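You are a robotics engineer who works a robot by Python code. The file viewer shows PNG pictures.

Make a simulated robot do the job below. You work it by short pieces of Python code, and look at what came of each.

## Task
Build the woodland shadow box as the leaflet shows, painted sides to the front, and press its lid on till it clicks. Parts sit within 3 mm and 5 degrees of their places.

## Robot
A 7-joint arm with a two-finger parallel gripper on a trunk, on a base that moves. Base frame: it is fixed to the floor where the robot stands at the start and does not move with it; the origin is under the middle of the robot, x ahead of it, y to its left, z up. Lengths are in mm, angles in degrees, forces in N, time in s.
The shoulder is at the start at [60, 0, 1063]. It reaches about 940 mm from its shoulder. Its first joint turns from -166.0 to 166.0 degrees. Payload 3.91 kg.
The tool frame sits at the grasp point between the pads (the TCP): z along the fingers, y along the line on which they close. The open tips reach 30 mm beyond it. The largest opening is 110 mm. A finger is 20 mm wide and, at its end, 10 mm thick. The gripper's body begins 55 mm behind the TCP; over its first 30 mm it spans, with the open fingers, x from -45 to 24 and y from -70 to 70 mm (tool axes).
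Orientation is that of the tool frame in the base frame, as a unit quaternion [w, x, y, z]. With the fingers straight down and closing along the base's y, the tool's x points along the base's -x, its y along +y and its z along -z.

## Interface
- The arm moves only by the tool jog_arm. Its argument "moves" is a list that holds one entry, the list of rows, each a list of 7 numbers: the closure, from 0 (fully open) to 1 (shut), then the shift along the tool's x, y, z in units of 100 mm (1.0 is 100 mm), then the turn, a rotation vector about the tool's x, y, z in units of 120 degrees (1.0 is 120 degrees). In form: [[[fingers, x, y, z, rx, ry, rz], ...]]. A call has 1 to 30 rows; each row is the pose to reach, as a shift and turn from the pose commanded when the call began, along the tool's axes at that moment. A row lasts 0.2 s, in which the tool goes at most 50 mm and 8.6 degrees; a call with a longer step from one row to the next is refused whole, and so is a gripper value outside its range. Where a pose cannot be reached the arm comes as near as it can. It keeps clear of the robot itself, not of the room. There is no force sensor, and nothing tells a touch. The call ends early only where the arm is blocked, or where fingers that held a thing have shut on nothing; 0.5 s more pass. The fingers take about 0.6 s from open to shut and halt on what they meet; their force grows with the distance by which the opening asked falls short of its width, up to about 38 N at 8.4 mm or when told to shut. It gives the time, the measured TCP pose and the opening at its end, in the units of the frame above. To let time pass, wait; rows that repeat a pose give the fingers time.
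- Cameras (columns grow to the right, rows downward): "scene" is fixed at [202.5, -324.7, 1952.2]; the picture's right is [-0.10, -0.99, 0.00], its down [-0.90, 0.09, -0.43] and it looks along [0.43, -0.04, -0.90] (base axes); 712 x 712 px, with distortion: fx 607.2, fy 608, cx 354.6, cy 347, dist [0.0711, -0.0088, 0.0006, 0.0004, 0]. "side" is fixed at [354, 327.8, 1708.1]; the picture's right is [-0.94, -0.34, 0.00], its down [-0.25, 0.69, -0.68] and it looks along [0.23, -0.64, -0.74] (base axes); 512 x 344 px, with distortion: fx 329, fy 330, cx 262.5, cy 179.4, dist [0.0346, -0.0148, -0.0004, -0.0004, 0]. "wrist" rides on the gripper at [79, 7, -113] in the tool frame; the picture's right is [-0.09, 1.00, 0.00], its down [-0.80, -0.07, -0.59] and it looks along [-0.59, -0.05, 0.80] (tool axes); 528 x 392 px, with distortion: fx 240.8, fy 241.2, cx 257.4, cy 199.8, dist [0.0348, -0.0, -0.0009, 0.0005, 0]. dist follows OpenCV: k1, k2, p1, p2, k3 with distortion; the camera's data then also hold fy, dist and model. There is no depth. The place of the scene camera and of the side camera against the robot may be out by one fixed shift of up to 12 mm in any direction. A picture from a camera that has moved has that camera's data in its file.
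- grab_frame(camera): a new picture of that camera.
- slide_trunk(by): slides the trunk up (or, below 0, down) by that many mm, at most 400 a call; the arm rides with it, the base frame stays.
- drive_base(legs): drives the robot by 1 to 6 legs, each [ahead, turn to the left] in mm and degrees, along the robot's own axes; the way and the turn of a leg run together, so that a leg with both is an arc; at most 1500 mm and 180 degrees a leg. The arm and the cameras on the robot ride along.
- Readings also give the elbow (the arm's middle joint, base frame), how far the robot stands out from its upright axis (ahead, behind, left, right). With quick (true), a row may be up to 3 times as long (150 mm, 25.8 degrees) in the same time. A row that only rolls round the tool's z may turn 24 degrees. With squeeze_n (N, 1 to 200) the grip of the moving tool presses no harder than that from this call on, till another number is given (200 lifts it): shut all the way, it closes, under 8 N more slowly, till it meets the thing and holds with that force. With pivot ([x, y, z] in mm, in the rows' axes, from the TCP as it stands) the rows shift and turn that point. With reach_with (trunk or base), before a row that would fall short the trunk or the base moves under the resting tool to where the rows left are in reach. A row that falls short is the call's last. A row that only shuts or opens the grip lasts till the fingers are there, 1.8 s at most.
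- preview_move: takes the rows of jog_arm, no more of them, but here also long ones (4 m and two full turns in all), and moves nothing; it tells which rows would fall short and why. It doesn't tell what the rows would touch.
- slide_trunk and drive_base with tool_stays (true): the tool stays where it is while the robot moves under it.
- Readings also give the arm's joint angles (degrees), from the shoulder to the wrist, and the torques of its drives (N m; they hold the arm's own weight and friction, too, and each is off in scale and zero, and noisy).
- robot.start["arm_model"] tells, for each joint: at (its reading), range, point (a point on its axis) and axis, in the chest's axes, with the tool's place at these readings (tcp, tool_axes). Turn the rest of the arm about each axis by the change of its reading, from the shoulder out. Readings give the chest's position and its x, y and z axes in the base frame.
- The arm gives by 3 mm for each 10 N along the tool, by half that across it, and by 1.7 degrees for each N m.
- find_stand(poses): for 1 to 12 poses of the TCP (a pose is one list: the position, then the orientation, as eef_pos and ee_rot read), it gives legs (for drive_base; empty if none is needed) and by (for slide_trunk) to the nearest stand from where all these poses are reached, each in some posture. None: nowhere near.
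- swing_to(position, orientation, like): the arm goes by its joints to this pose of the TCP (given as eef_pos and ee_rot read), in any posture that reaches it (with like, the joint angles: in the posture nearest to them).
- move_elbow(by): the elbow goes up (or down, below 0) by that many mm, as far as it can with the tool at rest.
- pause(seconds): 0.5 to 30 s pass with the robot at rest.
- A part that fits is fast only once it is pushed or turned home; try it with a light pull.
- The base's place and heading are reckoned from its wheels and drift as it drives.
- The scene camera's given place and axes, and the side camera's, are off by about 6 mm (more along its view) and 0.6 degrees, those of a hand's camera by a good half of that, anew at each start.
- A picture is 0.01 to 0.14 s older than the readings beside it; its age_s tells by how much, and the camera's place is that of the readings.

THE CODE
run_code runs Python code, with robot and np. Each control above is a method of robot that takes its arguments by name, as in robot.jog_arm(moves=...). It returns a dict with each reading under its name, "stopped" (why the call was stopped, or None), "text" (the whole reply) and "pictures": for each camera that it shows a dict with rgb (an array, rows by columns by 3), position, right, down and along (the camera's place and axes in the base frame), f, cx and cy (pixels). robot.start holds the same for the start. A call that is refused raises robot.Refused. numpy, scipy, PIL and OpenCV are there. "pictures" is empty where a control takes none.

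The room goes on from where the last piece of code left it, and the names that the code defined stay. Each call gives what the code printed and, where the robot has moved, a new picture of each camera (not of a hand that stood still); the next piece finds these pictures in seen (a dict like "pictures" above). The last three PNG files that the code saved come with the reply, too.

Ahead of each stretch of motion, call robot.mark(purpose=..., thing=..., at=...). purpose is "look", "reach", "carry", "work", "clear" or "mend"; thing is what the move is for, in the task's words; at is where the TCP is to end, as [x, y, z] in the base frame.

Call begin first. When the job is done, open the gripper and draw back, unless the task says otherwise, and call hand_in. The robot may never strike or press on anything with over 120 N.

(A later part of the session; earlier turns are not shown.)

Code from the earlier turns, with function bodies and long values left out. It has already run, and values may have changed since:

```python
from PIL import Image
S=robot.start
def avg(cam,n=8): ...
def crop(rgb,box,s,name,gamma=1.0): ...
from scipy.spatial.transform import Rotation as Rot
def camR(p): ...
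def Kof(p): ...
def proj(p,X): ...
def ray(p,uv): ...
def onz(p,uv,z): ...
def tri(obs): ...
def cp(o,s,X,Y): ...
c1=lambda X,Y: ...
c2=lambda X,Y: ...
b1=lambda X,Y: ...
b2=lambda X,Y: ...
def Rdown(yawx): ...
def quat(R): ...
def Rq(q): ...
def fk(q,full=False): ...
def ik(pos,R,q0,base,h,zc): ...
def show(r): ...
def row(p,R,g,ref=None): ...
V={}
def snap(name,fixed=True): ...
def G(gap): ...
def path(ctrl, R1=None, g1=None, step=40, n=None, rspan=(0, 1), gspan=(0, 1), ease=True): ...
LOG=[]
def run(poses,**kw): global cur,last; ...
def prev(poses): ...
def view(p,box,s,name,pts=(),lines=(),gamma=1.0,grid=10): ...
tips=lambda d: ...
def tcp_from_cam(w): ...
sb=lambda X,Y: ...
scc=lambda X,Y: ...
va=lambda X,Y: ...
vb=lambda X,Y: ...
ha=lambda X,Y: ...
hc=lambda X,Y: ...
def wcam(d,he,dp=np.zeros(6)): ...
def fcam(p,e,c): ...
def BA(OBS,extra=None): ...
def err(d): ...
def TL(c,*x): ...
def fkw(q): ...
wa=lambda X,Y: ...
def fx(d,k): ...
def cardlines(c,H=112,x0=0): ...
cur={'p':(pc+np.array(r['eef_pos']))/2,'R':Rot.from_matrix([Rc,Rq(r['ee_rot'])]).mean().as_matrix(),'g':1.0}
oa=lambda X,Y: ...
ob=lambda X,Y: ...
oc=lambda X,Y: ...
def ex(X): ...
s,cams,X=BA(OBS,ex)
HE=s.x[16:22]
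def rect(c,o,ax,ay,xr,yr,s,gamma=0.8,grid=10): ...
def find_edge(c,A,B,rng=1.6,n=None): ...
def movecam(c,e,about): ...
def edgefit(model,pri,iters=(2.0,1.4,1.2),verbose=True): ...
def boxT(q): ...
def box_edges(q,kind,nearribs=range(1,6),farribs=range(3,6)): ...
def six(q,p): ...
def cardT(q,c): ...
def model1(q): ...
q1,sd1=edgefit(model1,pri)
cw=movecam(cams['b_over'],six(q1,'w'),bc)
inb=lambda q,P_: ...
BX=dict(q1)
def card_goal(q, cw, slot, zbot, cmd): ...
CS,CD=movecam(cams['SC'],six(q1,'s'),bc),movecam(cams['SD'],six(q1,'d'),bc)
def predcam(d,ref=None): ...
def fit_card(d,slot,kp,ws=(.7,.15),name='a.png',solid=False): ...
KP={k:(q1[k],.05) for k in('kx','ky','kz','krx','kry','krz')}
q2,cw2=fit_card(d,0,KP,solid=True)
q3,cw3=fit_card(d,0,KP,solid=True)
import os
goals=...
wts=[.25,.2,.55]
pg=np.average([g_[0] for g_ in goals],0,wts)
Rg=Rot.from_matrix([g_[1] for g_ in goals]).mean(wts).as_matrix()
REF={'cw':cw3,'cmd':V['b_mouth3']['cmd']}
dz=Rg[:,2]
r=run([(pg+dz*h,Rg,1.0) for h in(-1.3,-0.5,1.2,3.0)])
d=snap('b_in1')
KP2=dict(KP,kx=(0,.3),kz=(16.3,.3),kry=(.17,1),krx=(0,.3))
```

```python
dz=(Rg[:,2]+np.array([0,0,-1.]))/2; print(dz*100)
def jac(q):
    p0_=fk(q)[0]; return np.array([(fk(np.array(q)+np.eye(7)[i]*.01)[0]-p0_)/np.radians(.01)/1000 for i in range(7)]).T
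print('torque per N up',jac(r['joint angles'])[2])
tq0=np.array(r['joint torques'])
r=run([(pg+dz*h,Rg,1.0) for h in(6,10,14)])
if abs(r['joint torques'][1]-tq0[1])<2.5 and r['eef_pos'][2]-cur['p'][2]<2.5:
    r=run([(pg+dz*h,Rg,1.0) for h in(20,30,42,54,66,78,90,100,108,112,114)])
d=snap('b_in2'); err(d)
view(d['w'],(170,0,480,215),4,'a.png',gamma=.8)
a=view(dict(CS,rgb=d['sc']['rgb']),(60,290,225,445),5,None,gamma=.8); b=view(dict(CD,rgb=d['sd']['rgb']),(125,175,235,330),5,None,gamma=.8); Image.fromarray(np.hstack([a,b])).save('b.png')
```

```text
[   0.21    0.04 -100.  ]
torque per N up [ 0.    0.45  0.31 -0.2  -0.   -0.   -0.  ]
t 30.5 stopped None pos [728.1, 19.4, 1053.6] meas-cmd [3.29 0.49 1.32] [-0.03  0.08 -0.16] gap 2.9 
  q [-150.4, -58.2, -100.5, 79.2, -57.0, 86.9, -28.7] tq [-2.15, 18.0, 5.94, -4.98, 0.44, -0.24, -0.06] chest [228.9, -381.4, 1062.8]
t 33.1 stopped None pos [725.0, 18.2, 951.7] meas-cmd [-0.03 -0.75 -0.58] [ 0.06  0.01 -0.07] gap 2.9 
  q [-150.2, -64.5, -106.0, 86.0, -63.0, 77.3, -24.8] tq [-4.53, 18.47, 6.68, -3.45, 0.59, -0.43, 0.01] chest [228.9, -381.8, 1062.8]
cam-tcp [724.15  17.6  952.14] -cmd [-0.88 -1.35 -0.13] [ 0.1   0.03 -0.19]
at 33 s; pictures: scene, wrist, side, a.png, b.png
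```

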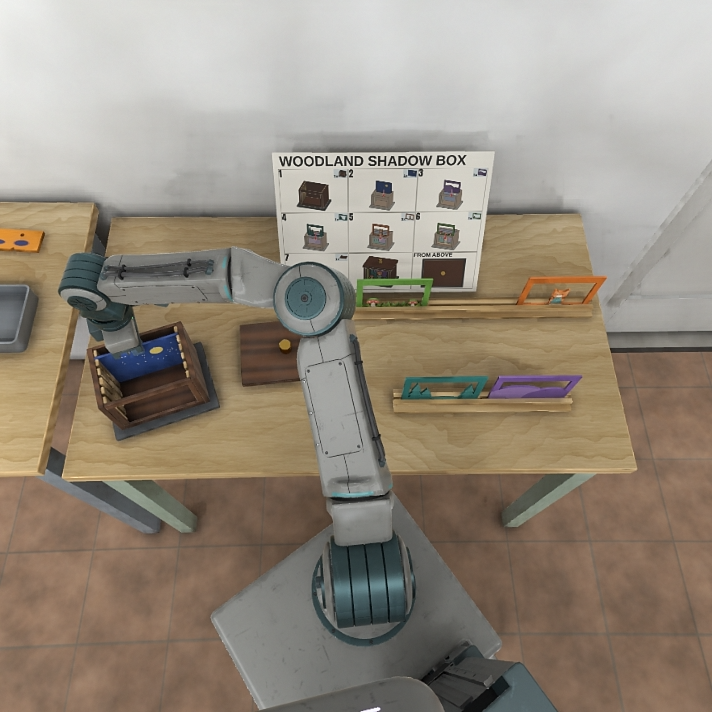

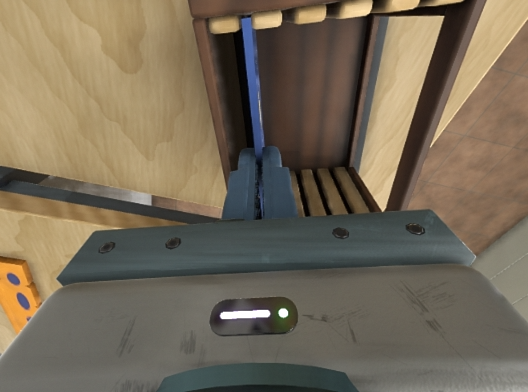

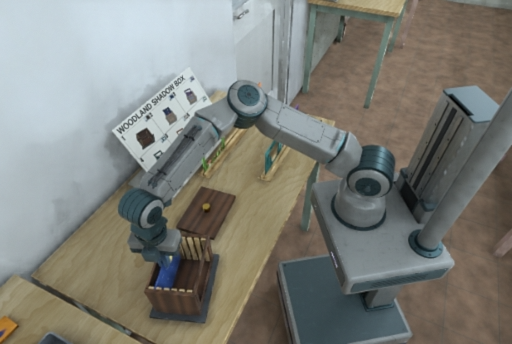

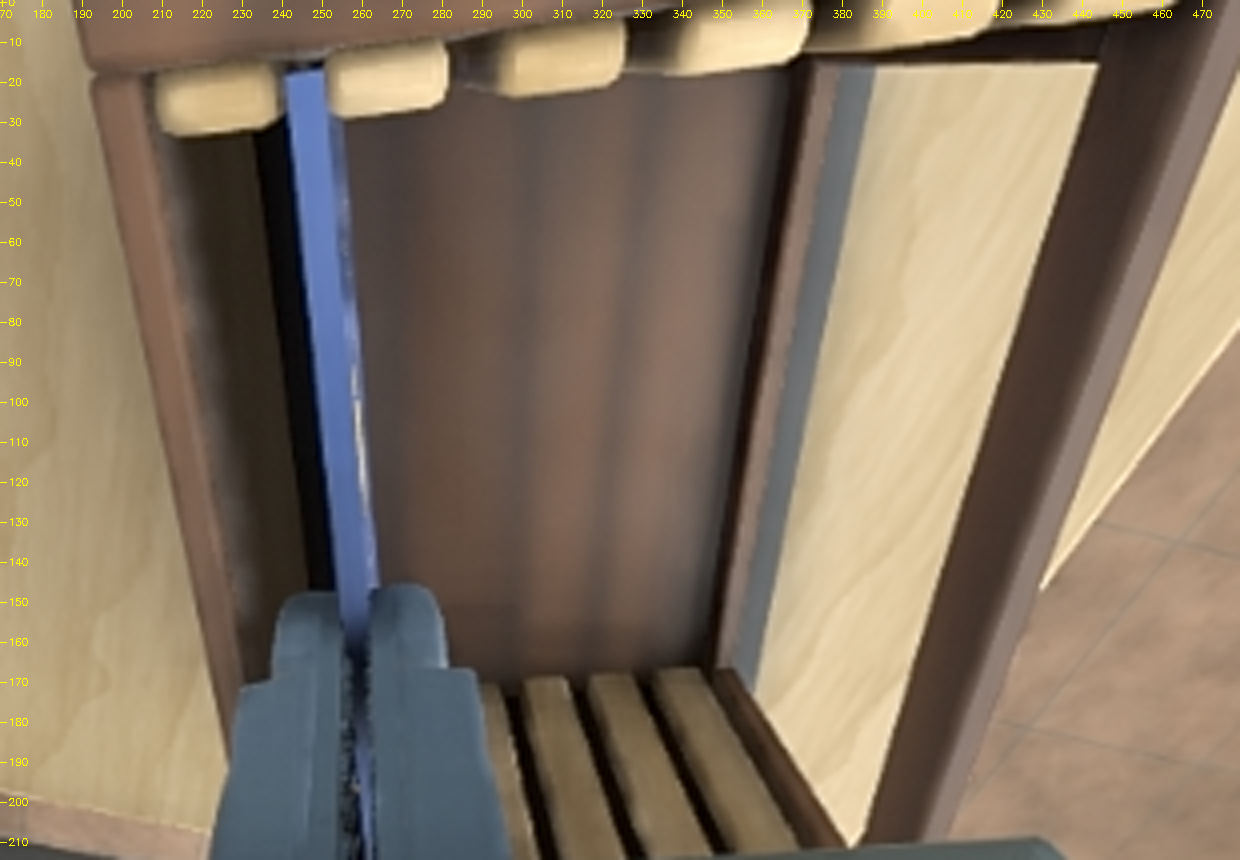

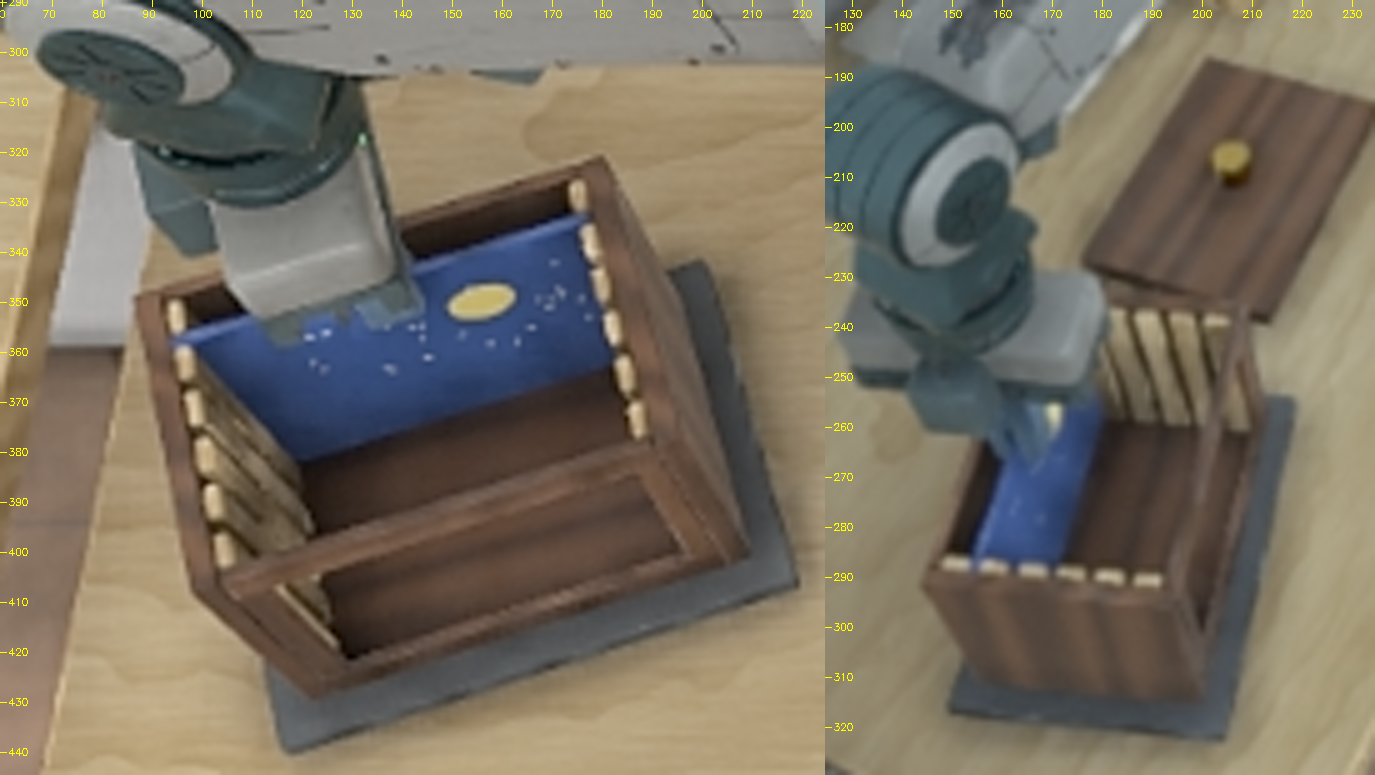

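```python
def gjac(q):
    def z(q): p,R,pts=fk(q,1); return np.array([pts[3][2],pts[5][2]])
    z0=z(q); return np.array([(z(np.array(q)+np.eye(7)[i]*.01)-z0)/np.radians(.01)/1000 for i in range(7)])
FREE=[(l[3],l[4]) for l in LOG[:8]]+[(S['joint angles'],S['joint torques']),(V['v0']['q'],V['v0']['tq']),(V['b_way2']['q'],V['b_way2']['tq'])]
def force(r):
    A=np.array([gjac(q) for q,_ in FREE]); Tq=np.array([t for _,t in FREE]); g=gjac(r['joint angles']); ex=np.zeros(7)
    for j in range(7):
        cols={1:[0,1],2:[1],3:[1]}.get(j,[]); M=np.c_[A[:,j,cols],np.ones(len(A))]; c_=np.linalg.lstsq(M,Tq[:,j],rcond=None)[0]
        ex[j]=r['joint torques'][j]-np.r_[g[j,cols],1]@c_
    w=1/np.array([.3,.3,.2,.15,.15,.15,1]); F=np.linalg.lstsq(jac(r['joint angles']).T*w[:,None],ex*w,rcond=None)[0]
    F=np.array(r['chest axes']).T@F; print('extra torque',ex,'force by hand (base)',F,'tool',cur['R'].T@F); return F
F=force(r)
```

```text
extra torque [-4.09 -0.41  0.51  0.84  0.47 -0.45  0.04] force by hand (base) [-2.19  4.32 -1.79] tool [-4.73  1.05  1.78]
at 33 s; pictures: none, as the robot has not moved
```

```python
robot.mark(purpose='work',thing='blue night-sky card',at=[725,18,949])
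pe=pg+dz*117+Rg[:,0]*0.6
r=run([(pe,Rg,1.0)]); F=force(r); d=snap('b_in3'); err(d)
Image.fromarray(np.vstack([view(V[k]['w'],(190,0,340,50),8,None,gamma=.8) for k in('b_in2','b_in3')])).save('a.png')
```

```text
t 33.5 stopped None pos [725.0, 17.9, 951.2] meas-cmd [-0.18 -0.47  1.92] [-0.1  -0.01 -0.07] gap 2.9 
  q [-150.2, -64.6, -106.1, 86.0, -63.1, 77.2, -24.8] tq [-4.03, 18.06, 6.57, -3.58, 0.66, -0.53, 0.02] chest [228.8, -381.9, 1062.9]
extra torque [-3.59 -0.84  0.4   0.69  0.54 -0.55  0.05] force by hand (base) [-1.68  4.4  -2.3 ] tool [-4.68  0.54  2.3 ]
cam-tcp [725.51  18.59 951.64] -cmd [0.33 0.22 2.36] [ 0.11  0.01 -0.14]
at 34 s; pictures: scene, wrist, side, a.png
```

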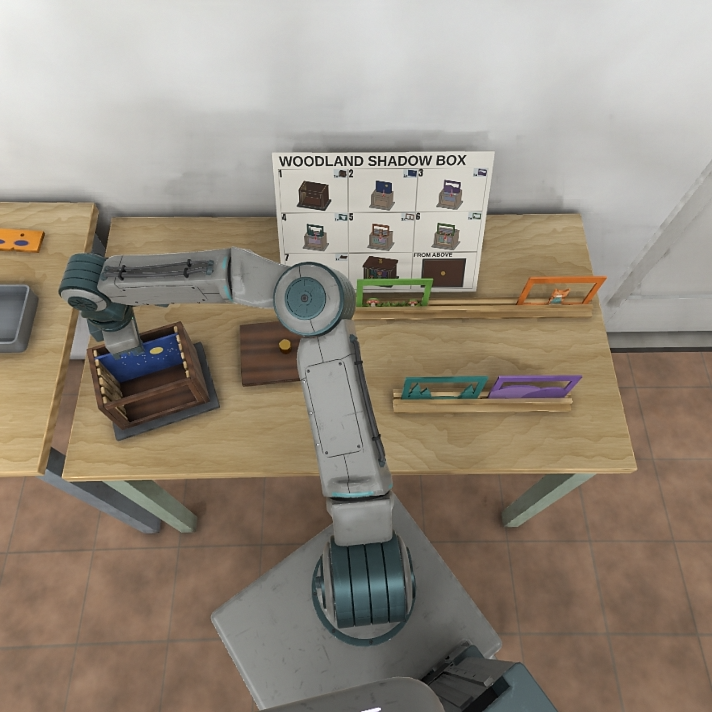

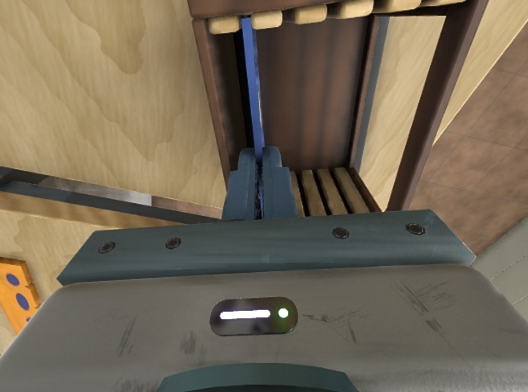

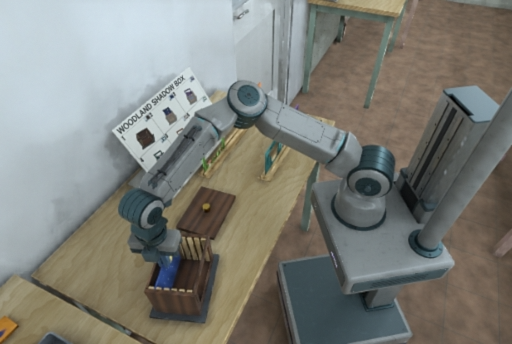

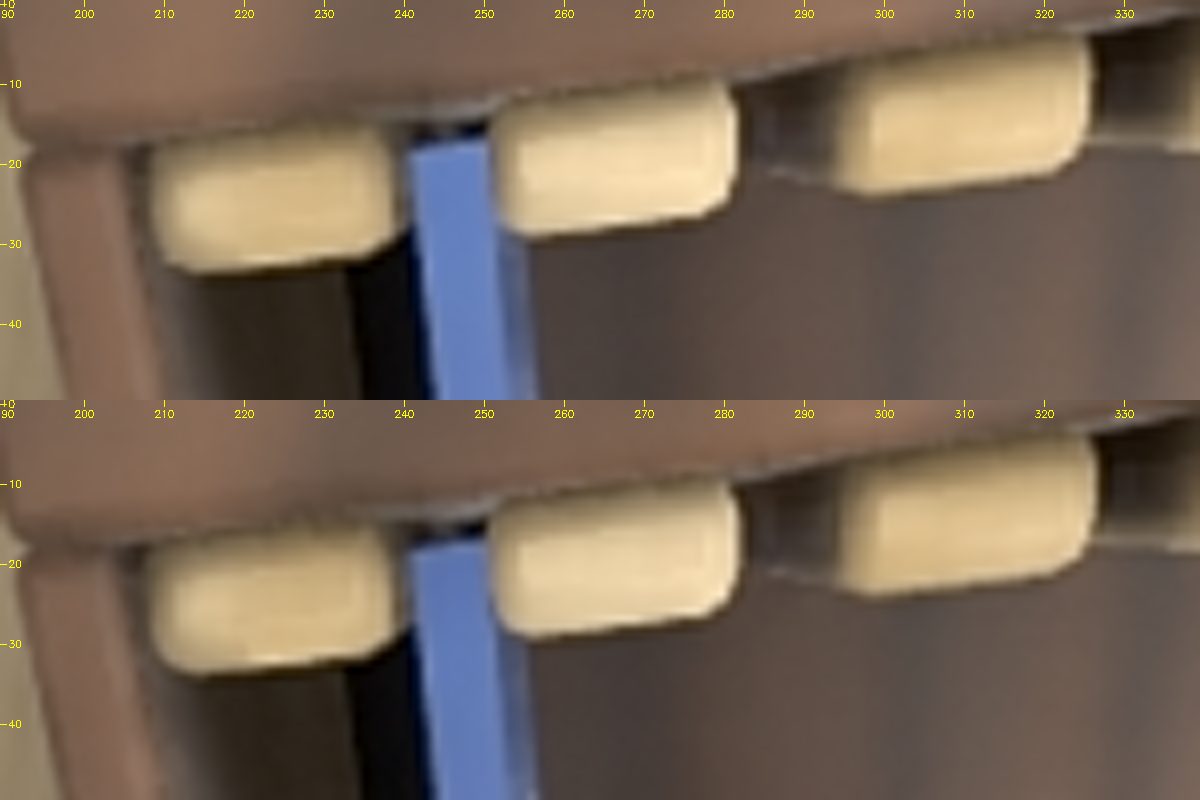

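```python
robot.mark(purpose='clear',thing='blue night-sky card',at=[725,18,1000])
r=run([(cur['p'],cur['R'],G(10.5))]); F=force(r); d=snap('b_rel'); err(d)
Image.fromarray(np.vstack([view(V[k]['w'],(190,0,340,50),8,None,gamma=.8) for k in('b_in3','b_rel')])).save('a.png')
c0=predcam(V['b_in2']); c0['rgb']=V['b_in3']['w']['rgb']
def model(q_):
    q={**BX,**q_}; cw=movecam(c0,six(q,'w'),c0['tp']); T=boxT(q); yc=lambda i:(i-2.5)*q['pt']+.24
    E=[(T(-20,-q['Do'],0),T(70,-q['Do'],0)),(T(-15,q['Do'],0),T(65,q['Do'],0))]
    for i in range(3): E+=[(T(q['Wr'],yc(i)-4,0),T(q['Wr'],yc(i)+4,0))]
    for i in range(3,6): E+=[(T(-q['Wr'],yc(i)-4,q['Hf']),T(-q['Wr'],yc(i)+4,q['Hf']))]+[(T(-q['Wr'],yc(i)+s_*q['rw2'],60),T(-q['Wr'],yc(i)+s_*q['rw2'],105)) for s_ in(-1,1)]
    return [(cw,*e) for e in E]
q_,sd=edgefit(model,{**{'w'+str(i):(0,1.5 if i<3 else .15) for i in range(6)},'Hf':(115,3)},iters=(3,2,1.2))
cw5=movecam(c0,six(q_,'w'),c0['tp']); print({k:round(float(v),2) for k,v in q_.items()},sd['Hf'],inb(BX,cw5['tp']))
```

```text
t 34.9 stopped None pos [725.3, 20.9, 948.0] meas-cmd [ 0.12  2.53 -1.28] [ 0.06  0.01 -0.07] gap 10.9 
  q [-150.2, -64.7, -106.2, 86.1, -63.2, 76.9, -24.7] tq [-0.54, 18.33, 6.4, -4.03, 0.1, 0.0, -0.03] chest [228.8, -381.5, 1062.8]
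extra torque [-0.1  -0.58  0.22  0.23 -0.02 -0.02 -0.  ] force by hand (base) [-0.37  0.37 -0.47] tool [-0.45  0.27  0.47]
cam-tcp [724.14  18.24 948.69] -cmd [-1.04 -0.13 -0.58] [ 0.14  0.04 -0.05]
edges 34 rms px 0.2
{'w0': -0.23, 'w1': 0.34, 'w2': -1.25, 'w3': -0.24, 'w4': 0.18, 'w5': 0.05, 'Hf': 116.78} 0.7213940411643841 [ -0.41 -37.33 -15.68]
at 35 s; pictures: scene, wrist, side, a.png
```

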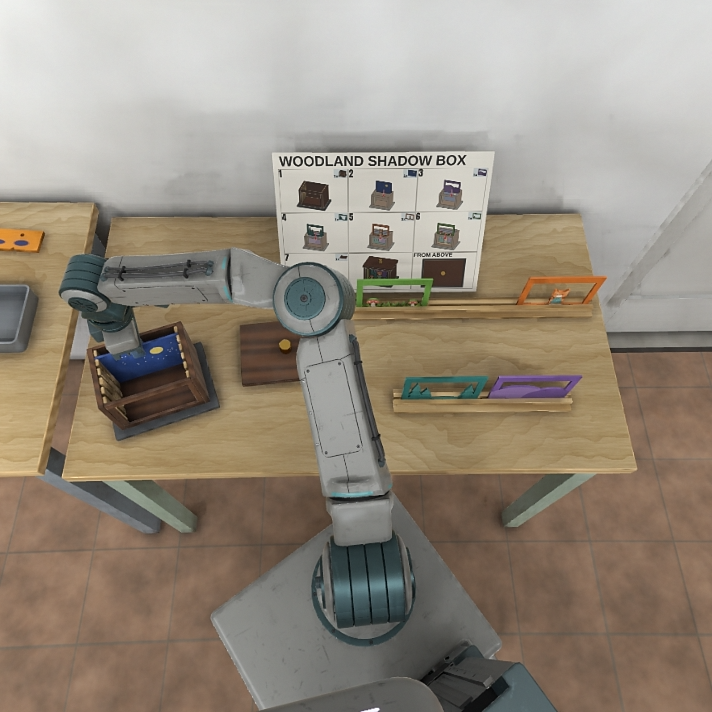

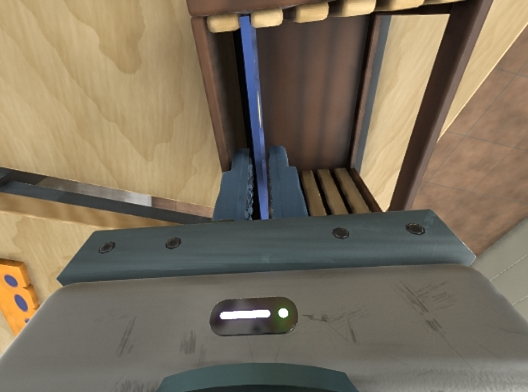

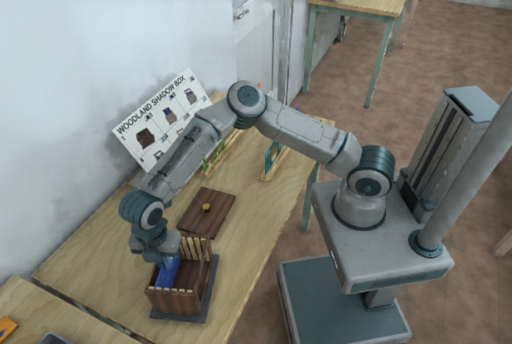

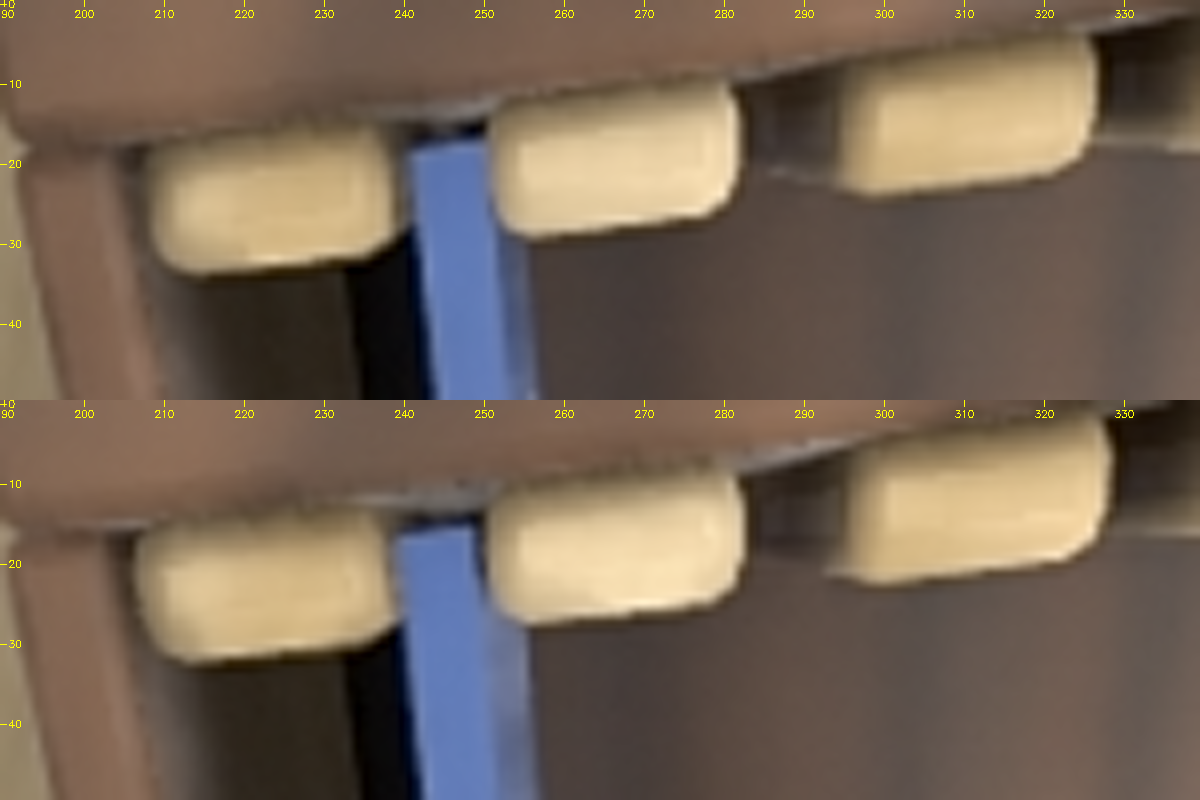

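```python
PG0,RG0,DZ=pg.copy(),Rg.copy(),dz.copy()
CARD={c:(X[c+'L']+X[c+'R'])/2+Rdown(-95)[:,1]*2 for c in 'bptog'}
def go_card(c,name,off=np.zeros(3),yaw=-95):
    p=cur['p']; t=CARD[c]+off; t=np.array([t[0],t[1],985.])
    ps=path([p+[0,0,30],p+[0,0,75],t+[5,40,40],t],Rdown(yaw),G(26),step=47,rspan=(.12,.9),gspan=(.2,.35))
    tx=robot.preview_move(moves=[[row(*x) for x in ps]])['text']; print(len(ps),tx)
    if 'every row is in reach' not in tx: return None
    robot.mark(purpose='reach',thing=name,at=[t[0],t[1],940])
    r=run(ps); d=snap(c+'_hover'); err(d); return d
def fit_rack(d,c,guess=None,name='a.png'):
    # card top edge in the tool frame, from the hand camera
    cw=predcam(d); g=cw['tR'].T@(CARD[c]-cw['tp']) if guess is None else guess
    def model(q):
        K=cardT(q,cw); return [(cw,K(72,-2,0),K(-60,-2,0)),(cw,K(72,2,0),K(-60,2,0)),(cw,K(75,-1.2,0),K(75,1.2,0)),(cw,K(-75,-1.2,0),K(-75,1.2,0))]
    q0=dict(kx=g[0],ky=g[1],kz=g[2],krx=0,kry=0,krz=0)
    view(cw,(215,0,305,220),5,name,lines=[e[1:] for e in model(q0)]); print(g)
    return model,cw
d=go_card('p','purple hills card')
if d: m,cwp=fit_rack(d,'p')
```

```text
20 every row is in reach
t 40.1 stopped None pos [604.8, -706.9, 987.1] meas-cmd [3.94 2.44 2.1 ] [-0.33 -0.15  0.06] gap 24.3 
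  q [-49.2, -67.4, -88.7, 106.8, -68.2, 84.6, -79.9] tq [-0.67, 16.06, 6.64, -3.35, 0.16, 0.05, -0.02] chest [228.4, -382.1, 1061.0]
cam-tcp [ 603.79 -707.58  986.39] -cmd [2.93 1.77 1.39] [-0.18 -0.22  0.  ]
[-2.1   1.09 59.1 ]
at 40 s; pictures: scene, wrist, side, a.png
```

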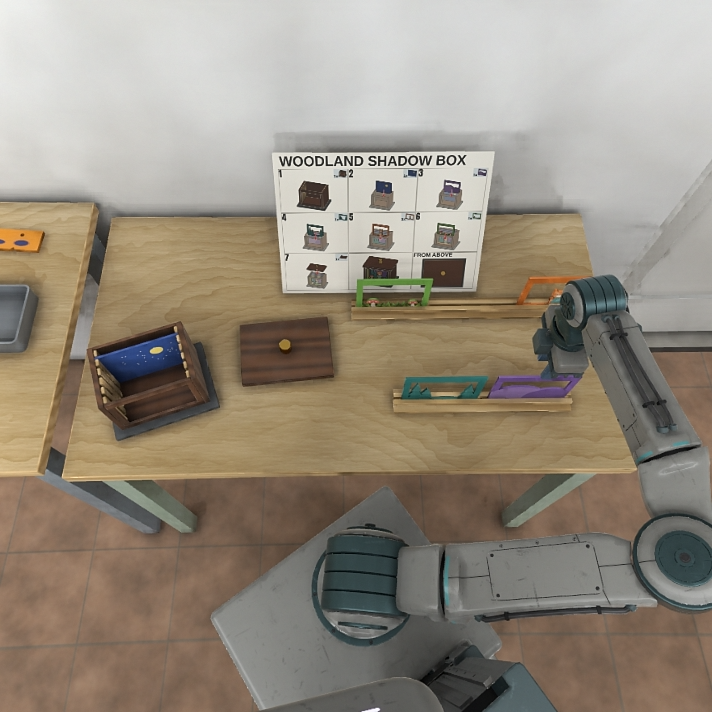

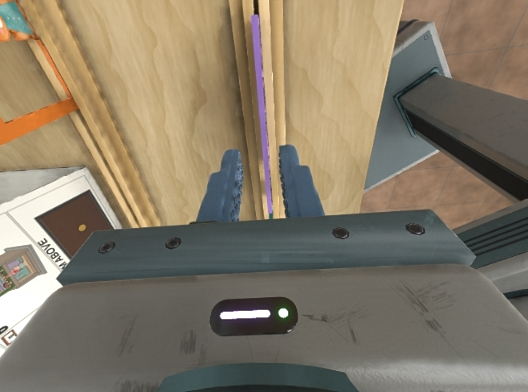

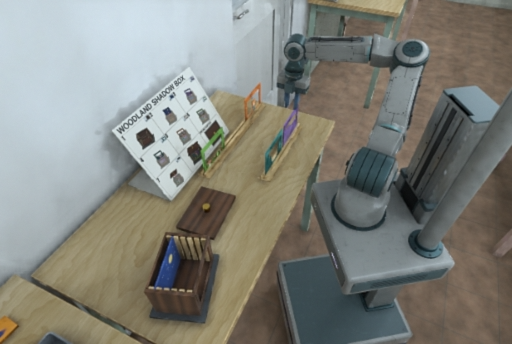

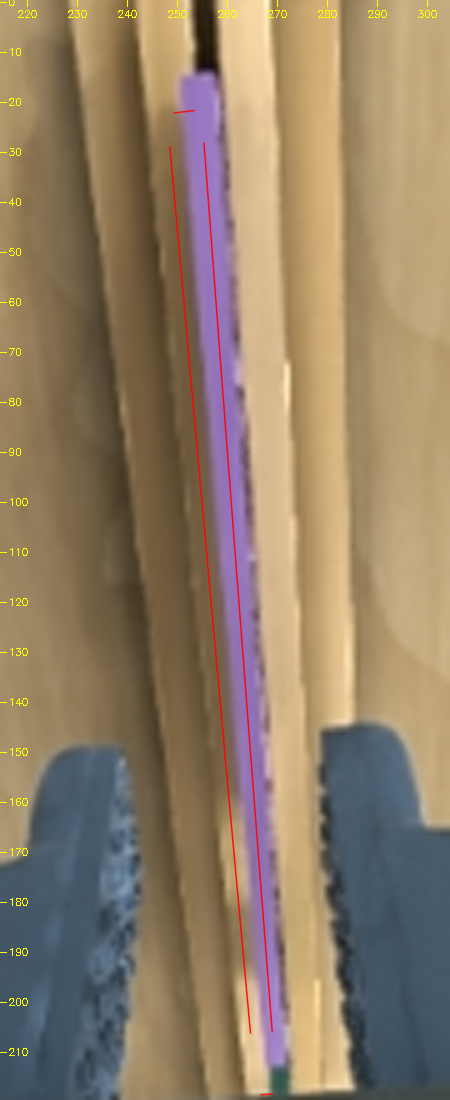

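```python
def fit_rack(d,c,off=np.zeros(3),name='a.png'):
    cw=wcam(d,HE); g=cw['tR'].T@(CARD[c]+off-cw['tp'])
    # the card's top edge is level: its pitch in the tool frame follows from the hand's lean
    Rm=Rot.from_matrix([cw['tR'],d['R']]).mean().as_matrix(); kry=np.degrees(-Rm[2,0])
    def model(q):
        K=cardT(dict(q,krx=0),cw); return [(cw,K(72,-2,0),K(-70,-2,0)),(cw,K(75,-1.2,0),K(75,1.2,0)),(cw,K(-75,-1,0),K(-75,1,0))]
    q,sd=edgefit(model,dict(kx=(g[0],3),ky=(g[1],3),kz=(g[2],1),kry=(kry,.15),krz=(0,1)),iters=(5,2.5,1.2))
    view(cw,(215,0,305,220),5,name,lines=[e[1:] for e in model(q)]); print('pred',g,{k:(round(float(v),2),round(float(sd[k]),2)) for k,v in q.items()},'lean',np.degrees(Rm[2,:2]))
    return q
qk=fit_rack(d,'p')
qb_=fit_rack(V['b_hover'],'b',name=None)
```

```text
edges 10 rms px 0.1
pred [ 1.84  3.03 63.38] {'kx': (1.25, 0.09), 'ky': (2.9, 0.06), 'kz': (63.47, 0.35), 'kry': (-0.24, 0.15), 'krz': (-0.21, 0.08)} lean [ 0.24 -0.2 ]
edges 6 rms px 0.56
pred [ 0.73 10.53 83.14] {'kx': (0.66, 0.1), 'ky': (12.38, 0.16), 'kz': (83.13, 1.0), 'kry': (0.06, 0.15), 'krz': (-3.34, 0.22)} lean [-0.06 -0.04]
at 40 s; pictures: a.png
```

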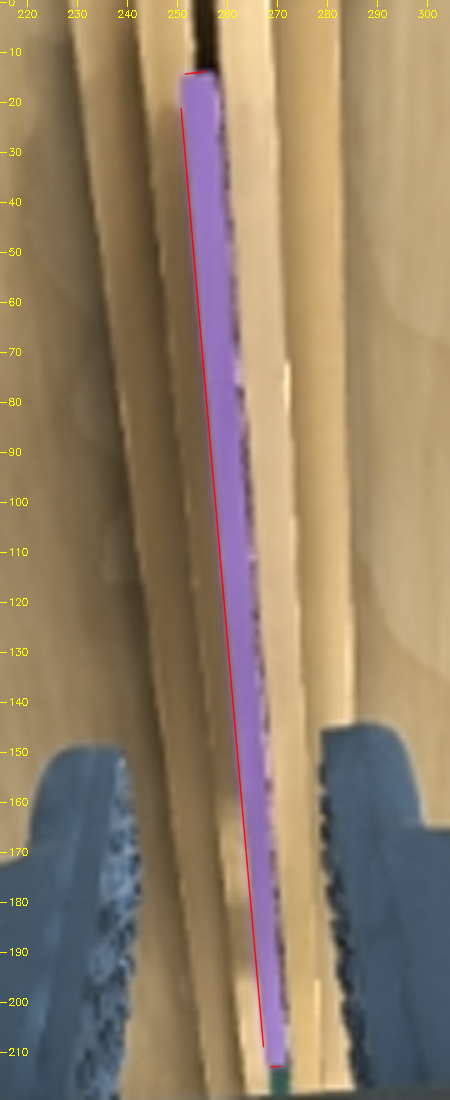

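```python
def grip_card(q,c):
    R=cur['R']@Rot.from_rotvec([0,q['kry']*.6,q['krz']],degrees=True).as_matrix()
    t=cur['p']+cur['R']@[q['kx'],q['ky'],q['kz']-16.3]
    ps=path([t+[0,0,30],t],R,n=4)
    r=run(ps+[(t,R,1.0)]); force(r); d=snap(c+'_grip'); err(d)
    Image.fromarray(np.hstack([view(V[k]['w'],(215,0,305,220),4.5,None) for k in('b_grip',c+'_grip')])).save('a.png'); return r
r=grip_card(qk,'p')
```

```text
t 41.7 stopped None pos [598.5, -708.3, 938.6] meas-cmd [0.64 2.04 0.77] [ 0.17 -0.33  0.01] gap 2.9 
  q [-49.2, -67.6, -95.4, 109.3, -69.9, 77.6, -80.0] tq [0.57, 15.46, 6.65, -2.94, 0.13, 0.34, 0.02] chest [228.9, -381.2, 1063.0]
extra torque [ 1.01 -1.11  0.18  0.27  0.01  0.32  0.05] force by hand (base) [-1.37  0.35  0.13] tool [-0.24  1.4  -0.13]
cam-tcp [ 599.13 -708.23  939.33] -cmd [1.27 2.11 1.5 ] [ 0.19 -0.39 -0.04]
at 42 s; pictures: scene, wrist, side, a.png
```

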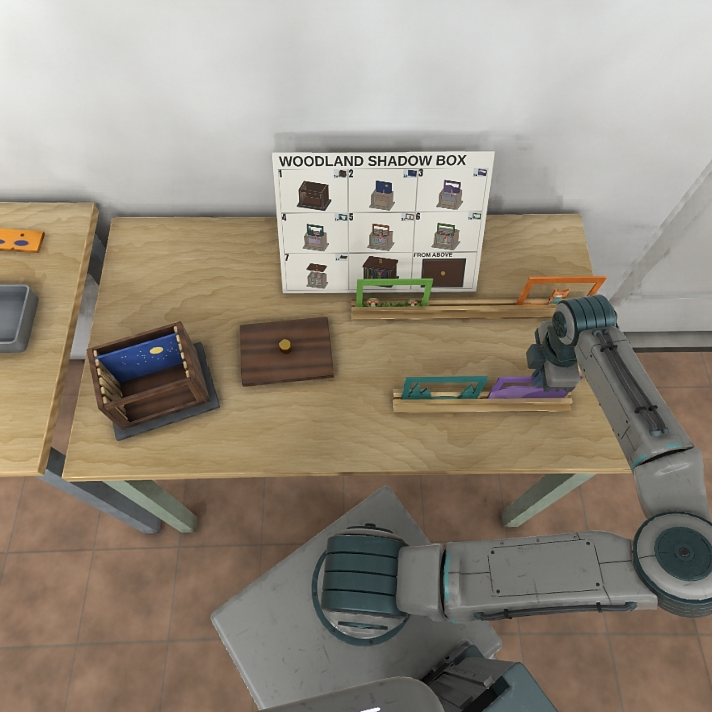

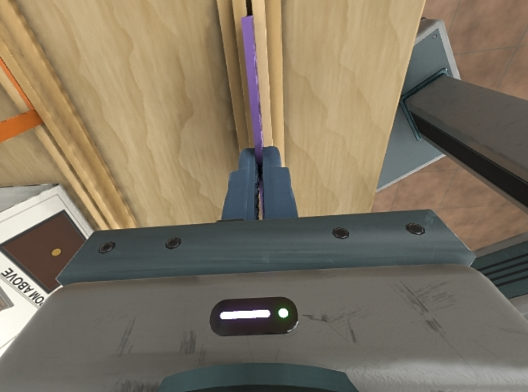

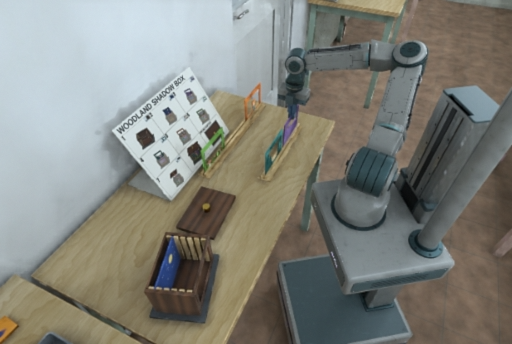

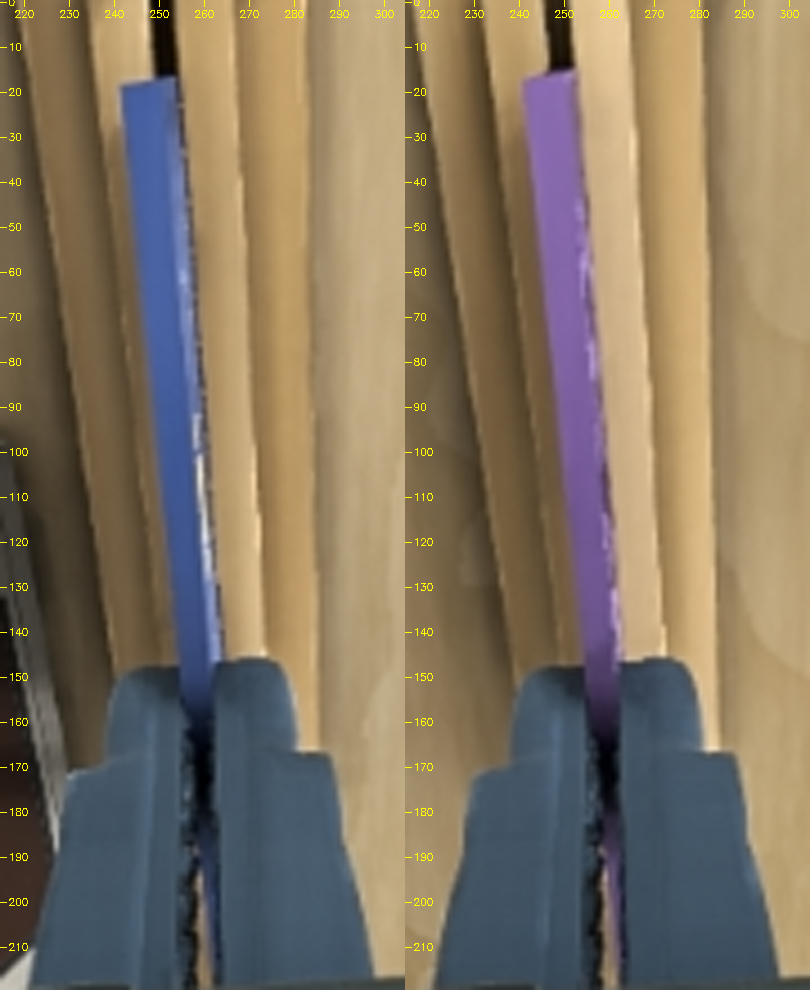

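```python
def slot_goal(slot,kx=0): return PG0+RG0[:,1]*BX['pt']*slot-RG0[:,0]*kx
def carry(c,name,slot,kx=0,via=None):
    p=cur['p']; g=slot_goal(slot,kx); t=g-DZ*8
    via=via or [p+[0,0,50],p+[0,0,120],[p[0]+(t[0]-p[0])*.05,p[1]+20,1105]]
    ps=path(via+[[t[0],t[1]-25,1108],t],RG0,step=47,rspan=(.2,.9))
    tx=robot.preview_move(moves=[[row(*x) for x in ps]])['text']; print(len(ps),tx)
    if 'every row is in reach' not in tx: return None
    robot.mark(purpose='carry',thing=name,at=[g[0],g[1],951])
    r=run(ps); d=snap(c+'_over'); err(d); FREE.append((r['joint angles'],r['joint torques'])); return d
KPn=dict(kx=(0,1),ky=(-.17,.1),kz=(16.3,1),krx=(-.03,.15),kry=(.1,.4),krz=(.04,.1))
d=carry('p','purple hills card',1,kx=.5)
if d: qa,cwa=fit_card(d,1,KPn,ws=(1,.2))
```

```text
21 every row is in reach
t 47.1 stopped None pos [707.1, 14.9, 1075.0] meas-cmd [0.75 0.23 0.81] [-0.17 -0.1  -0.23] gap 2.9 
  q [-151.3, -48.5, -109.1, 81.7, -46.0, 81.5, -31.9] tq [-0.53, 17.27, 5.09, -6.25, 0.17, 0.07, -0.04] chest [228.8, -381.0, 1062.8]
cam-tcp [ 706.66   14.   1074.  ] -cmd [ 0.31 -0.67 -0.19] [-0.12 -0.18 -0.34]
edges 90 rms px 0.23
{'kx': 0.38, 'ky': -0.22, 'kz': 16.66, 'krx': -0.16, 'kry': 0.2, 'krz': -0.01, 'w0': 0.11, 'w1': 0.91, 'w2': 1.13, 'w3': -0.15, 'w4': 0.05, 'w5': -0.22}
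[  -0.49   -0.12 -123.48]
[  -0.49   -0.51 -123.22]
[-0.29  0.02 -8.52]
[-0.29 -0.37 -8.26]
at 47 s; pictures: scene, wrist, side, a.png, b.png
```

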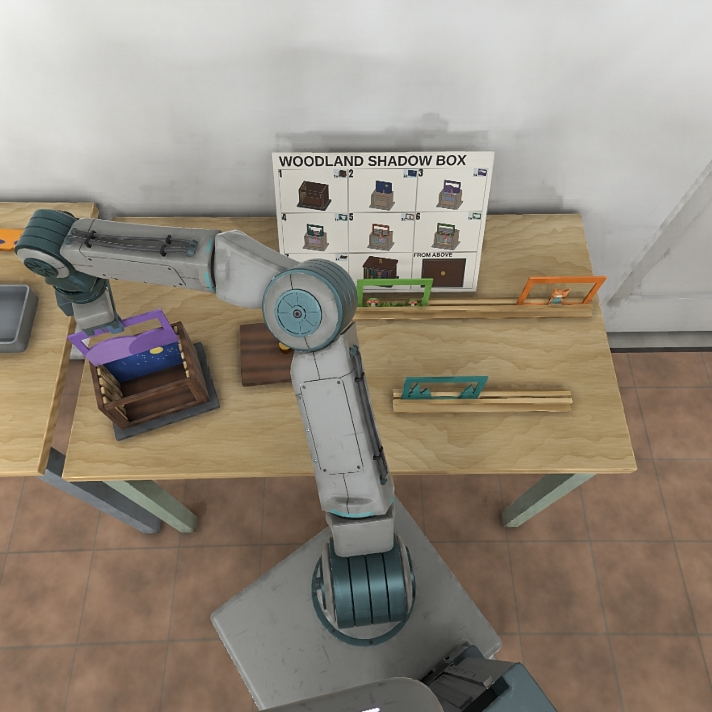

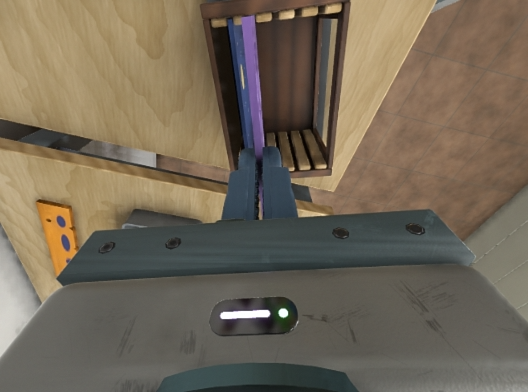

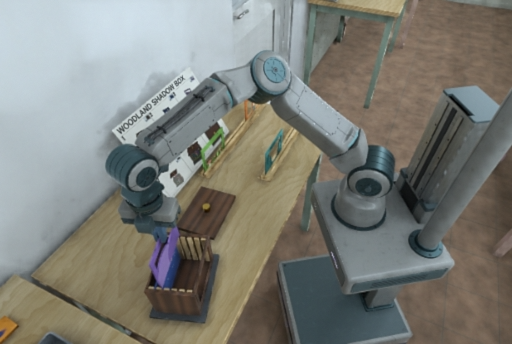

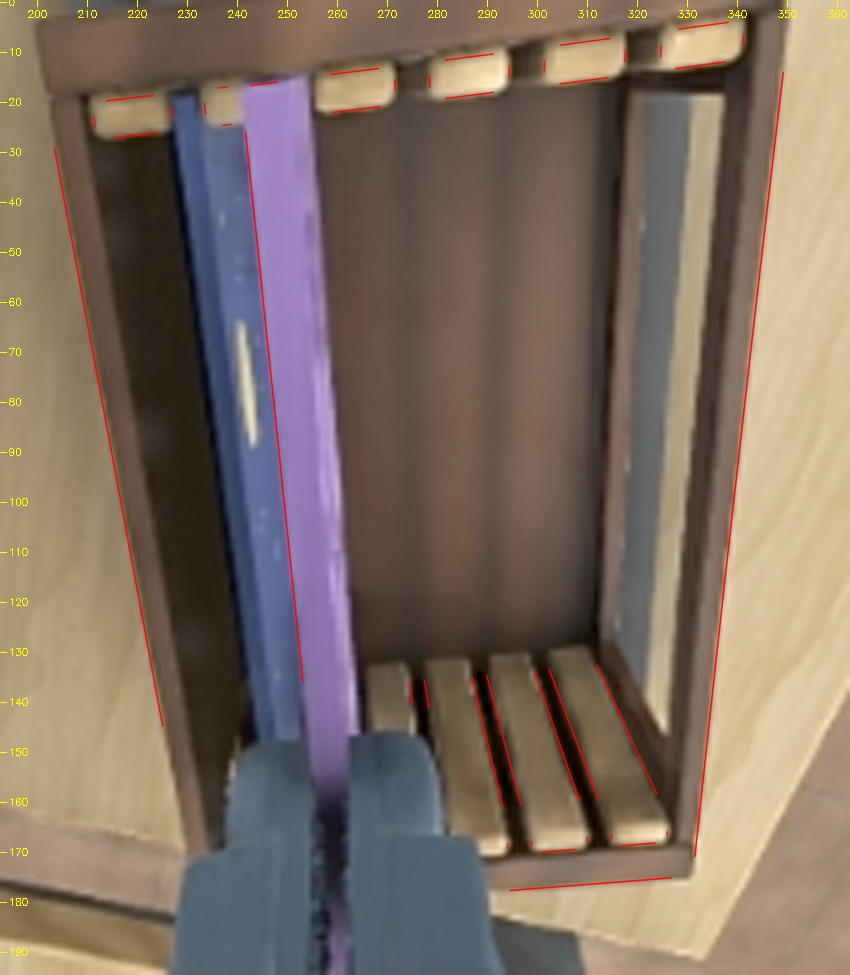

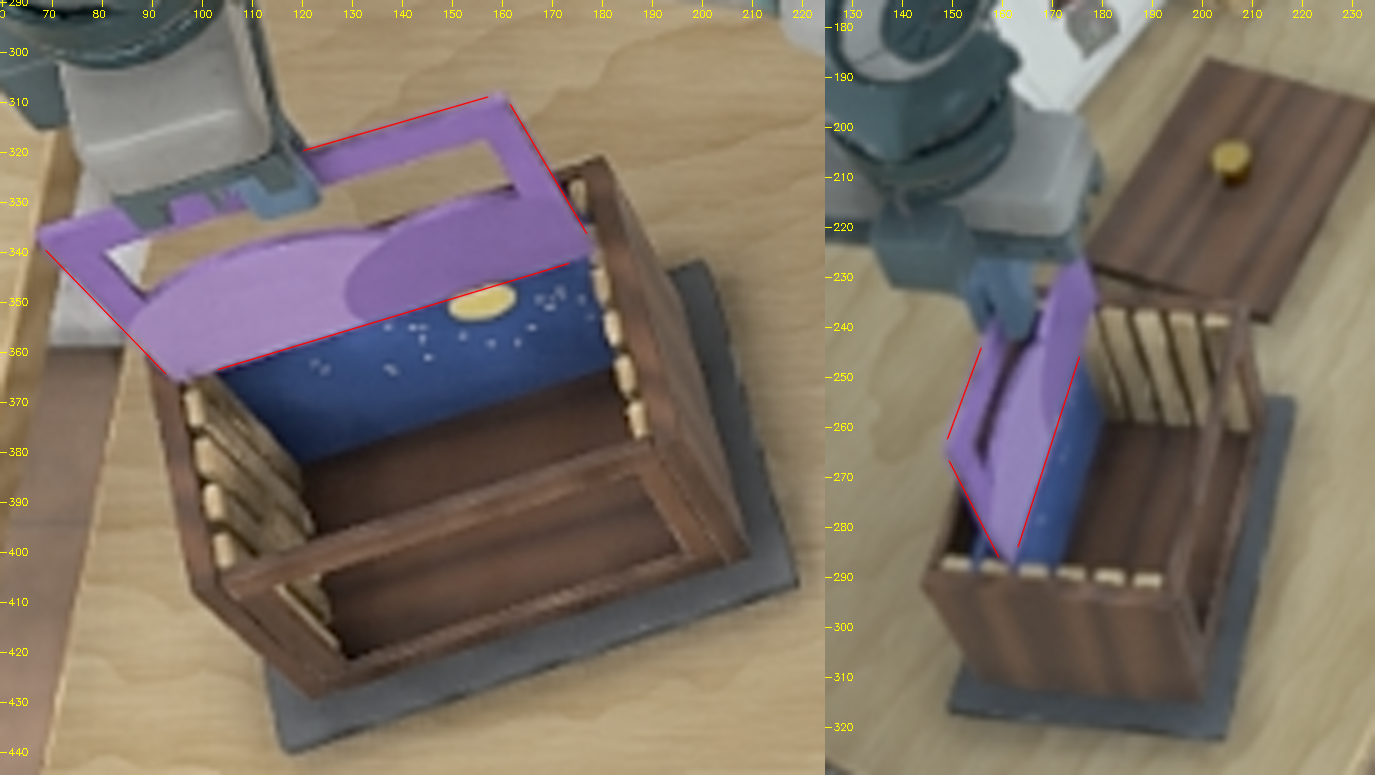

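```python
def ease_in(c,slot,qa,cwa,hs=(-4,-1.5,0,1.7,3.5),gain=.8):
    global REF,pg,Rg
    REF={'cw':cwa,'cmd':dict(cur)}
    g,R=card_goal(qa,cwa,slot,0,cur); g0=slot_goal(slot,qa['kx']); g0[2]=g[2]
    pg=gain*g+(1-gain)*g0; Rg=Rot.from_matrix([R,RG0]).mean([gain,1-gain]).as_matrix(); print('goal',g,g0,Rot.from_matrix(R@RG0.T).as_rotvec(degrees=True))
    r=run([(pg+DZ*h,Rg,1.0) for h in hs]); F=force(r); d=snap(c+'_in1'); err(d)
    kp={k:(qa[k],s_) for k,s_ in dict(kx=.3,ky=.05,kz=.3,krx=.3,kry=1,krz=.1).items()}
    return fit_card(d,slot,kp,ws=(1,.2))
qb,cwb=ease_in('p',1,qa,cwa)
```

```text
goal [ 706.18   14.07 1065.81] [ 706.4    14.55 1065.81] [ 0.11 -0.04  0.15]
t 48.3 stopped None pos [706.1, 13.4, 1062.4] meas-cmd [-0.13 -0.77  0.09] [-0.26 -0.06 -0.35] gap 2.9 
  q [-150.9, -49.0, -109.4, 83.3, -46.7, 80.0, -31.3] tq [-0.07, 17.41, 5.33, -6.22, 0.05, 0.02, -0.01] chest [228.8, -380.9, 1062.8]
extra torque [ 0.38  0.44  0.26  0.16 -0.08 -0.    0.02] force by hand (base) [-0.47 -0.58  0.67] tool [ 0.44  0.6  -0.68]
cam-tcp [ 706.28   13.   1063.7 ] -cmd [ 0.05 -1.17  1.39] [-0.3  -0.03 -0.43]
edges 87 rms px 0.24
{'kx': 0.37, 'ky': -0.23, 'kz': 16.71, 'krx': -0.1, 'kry': 0.31, 'krz': -0.01, 'w0': -0.95, 'w1': -0.21, 'w2': -0.25, 'w3': -0.32, 'w4': -0.01, 'w5': -0.03}
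[  -0.03    1.01 -111.73]
[  -0.03    0.83 -110.58]
[0.85 1.07 3.23]
[0.85 0.89 4.38]
at 48 s; pictures: scene, wrist, side, a.png, b.png
```

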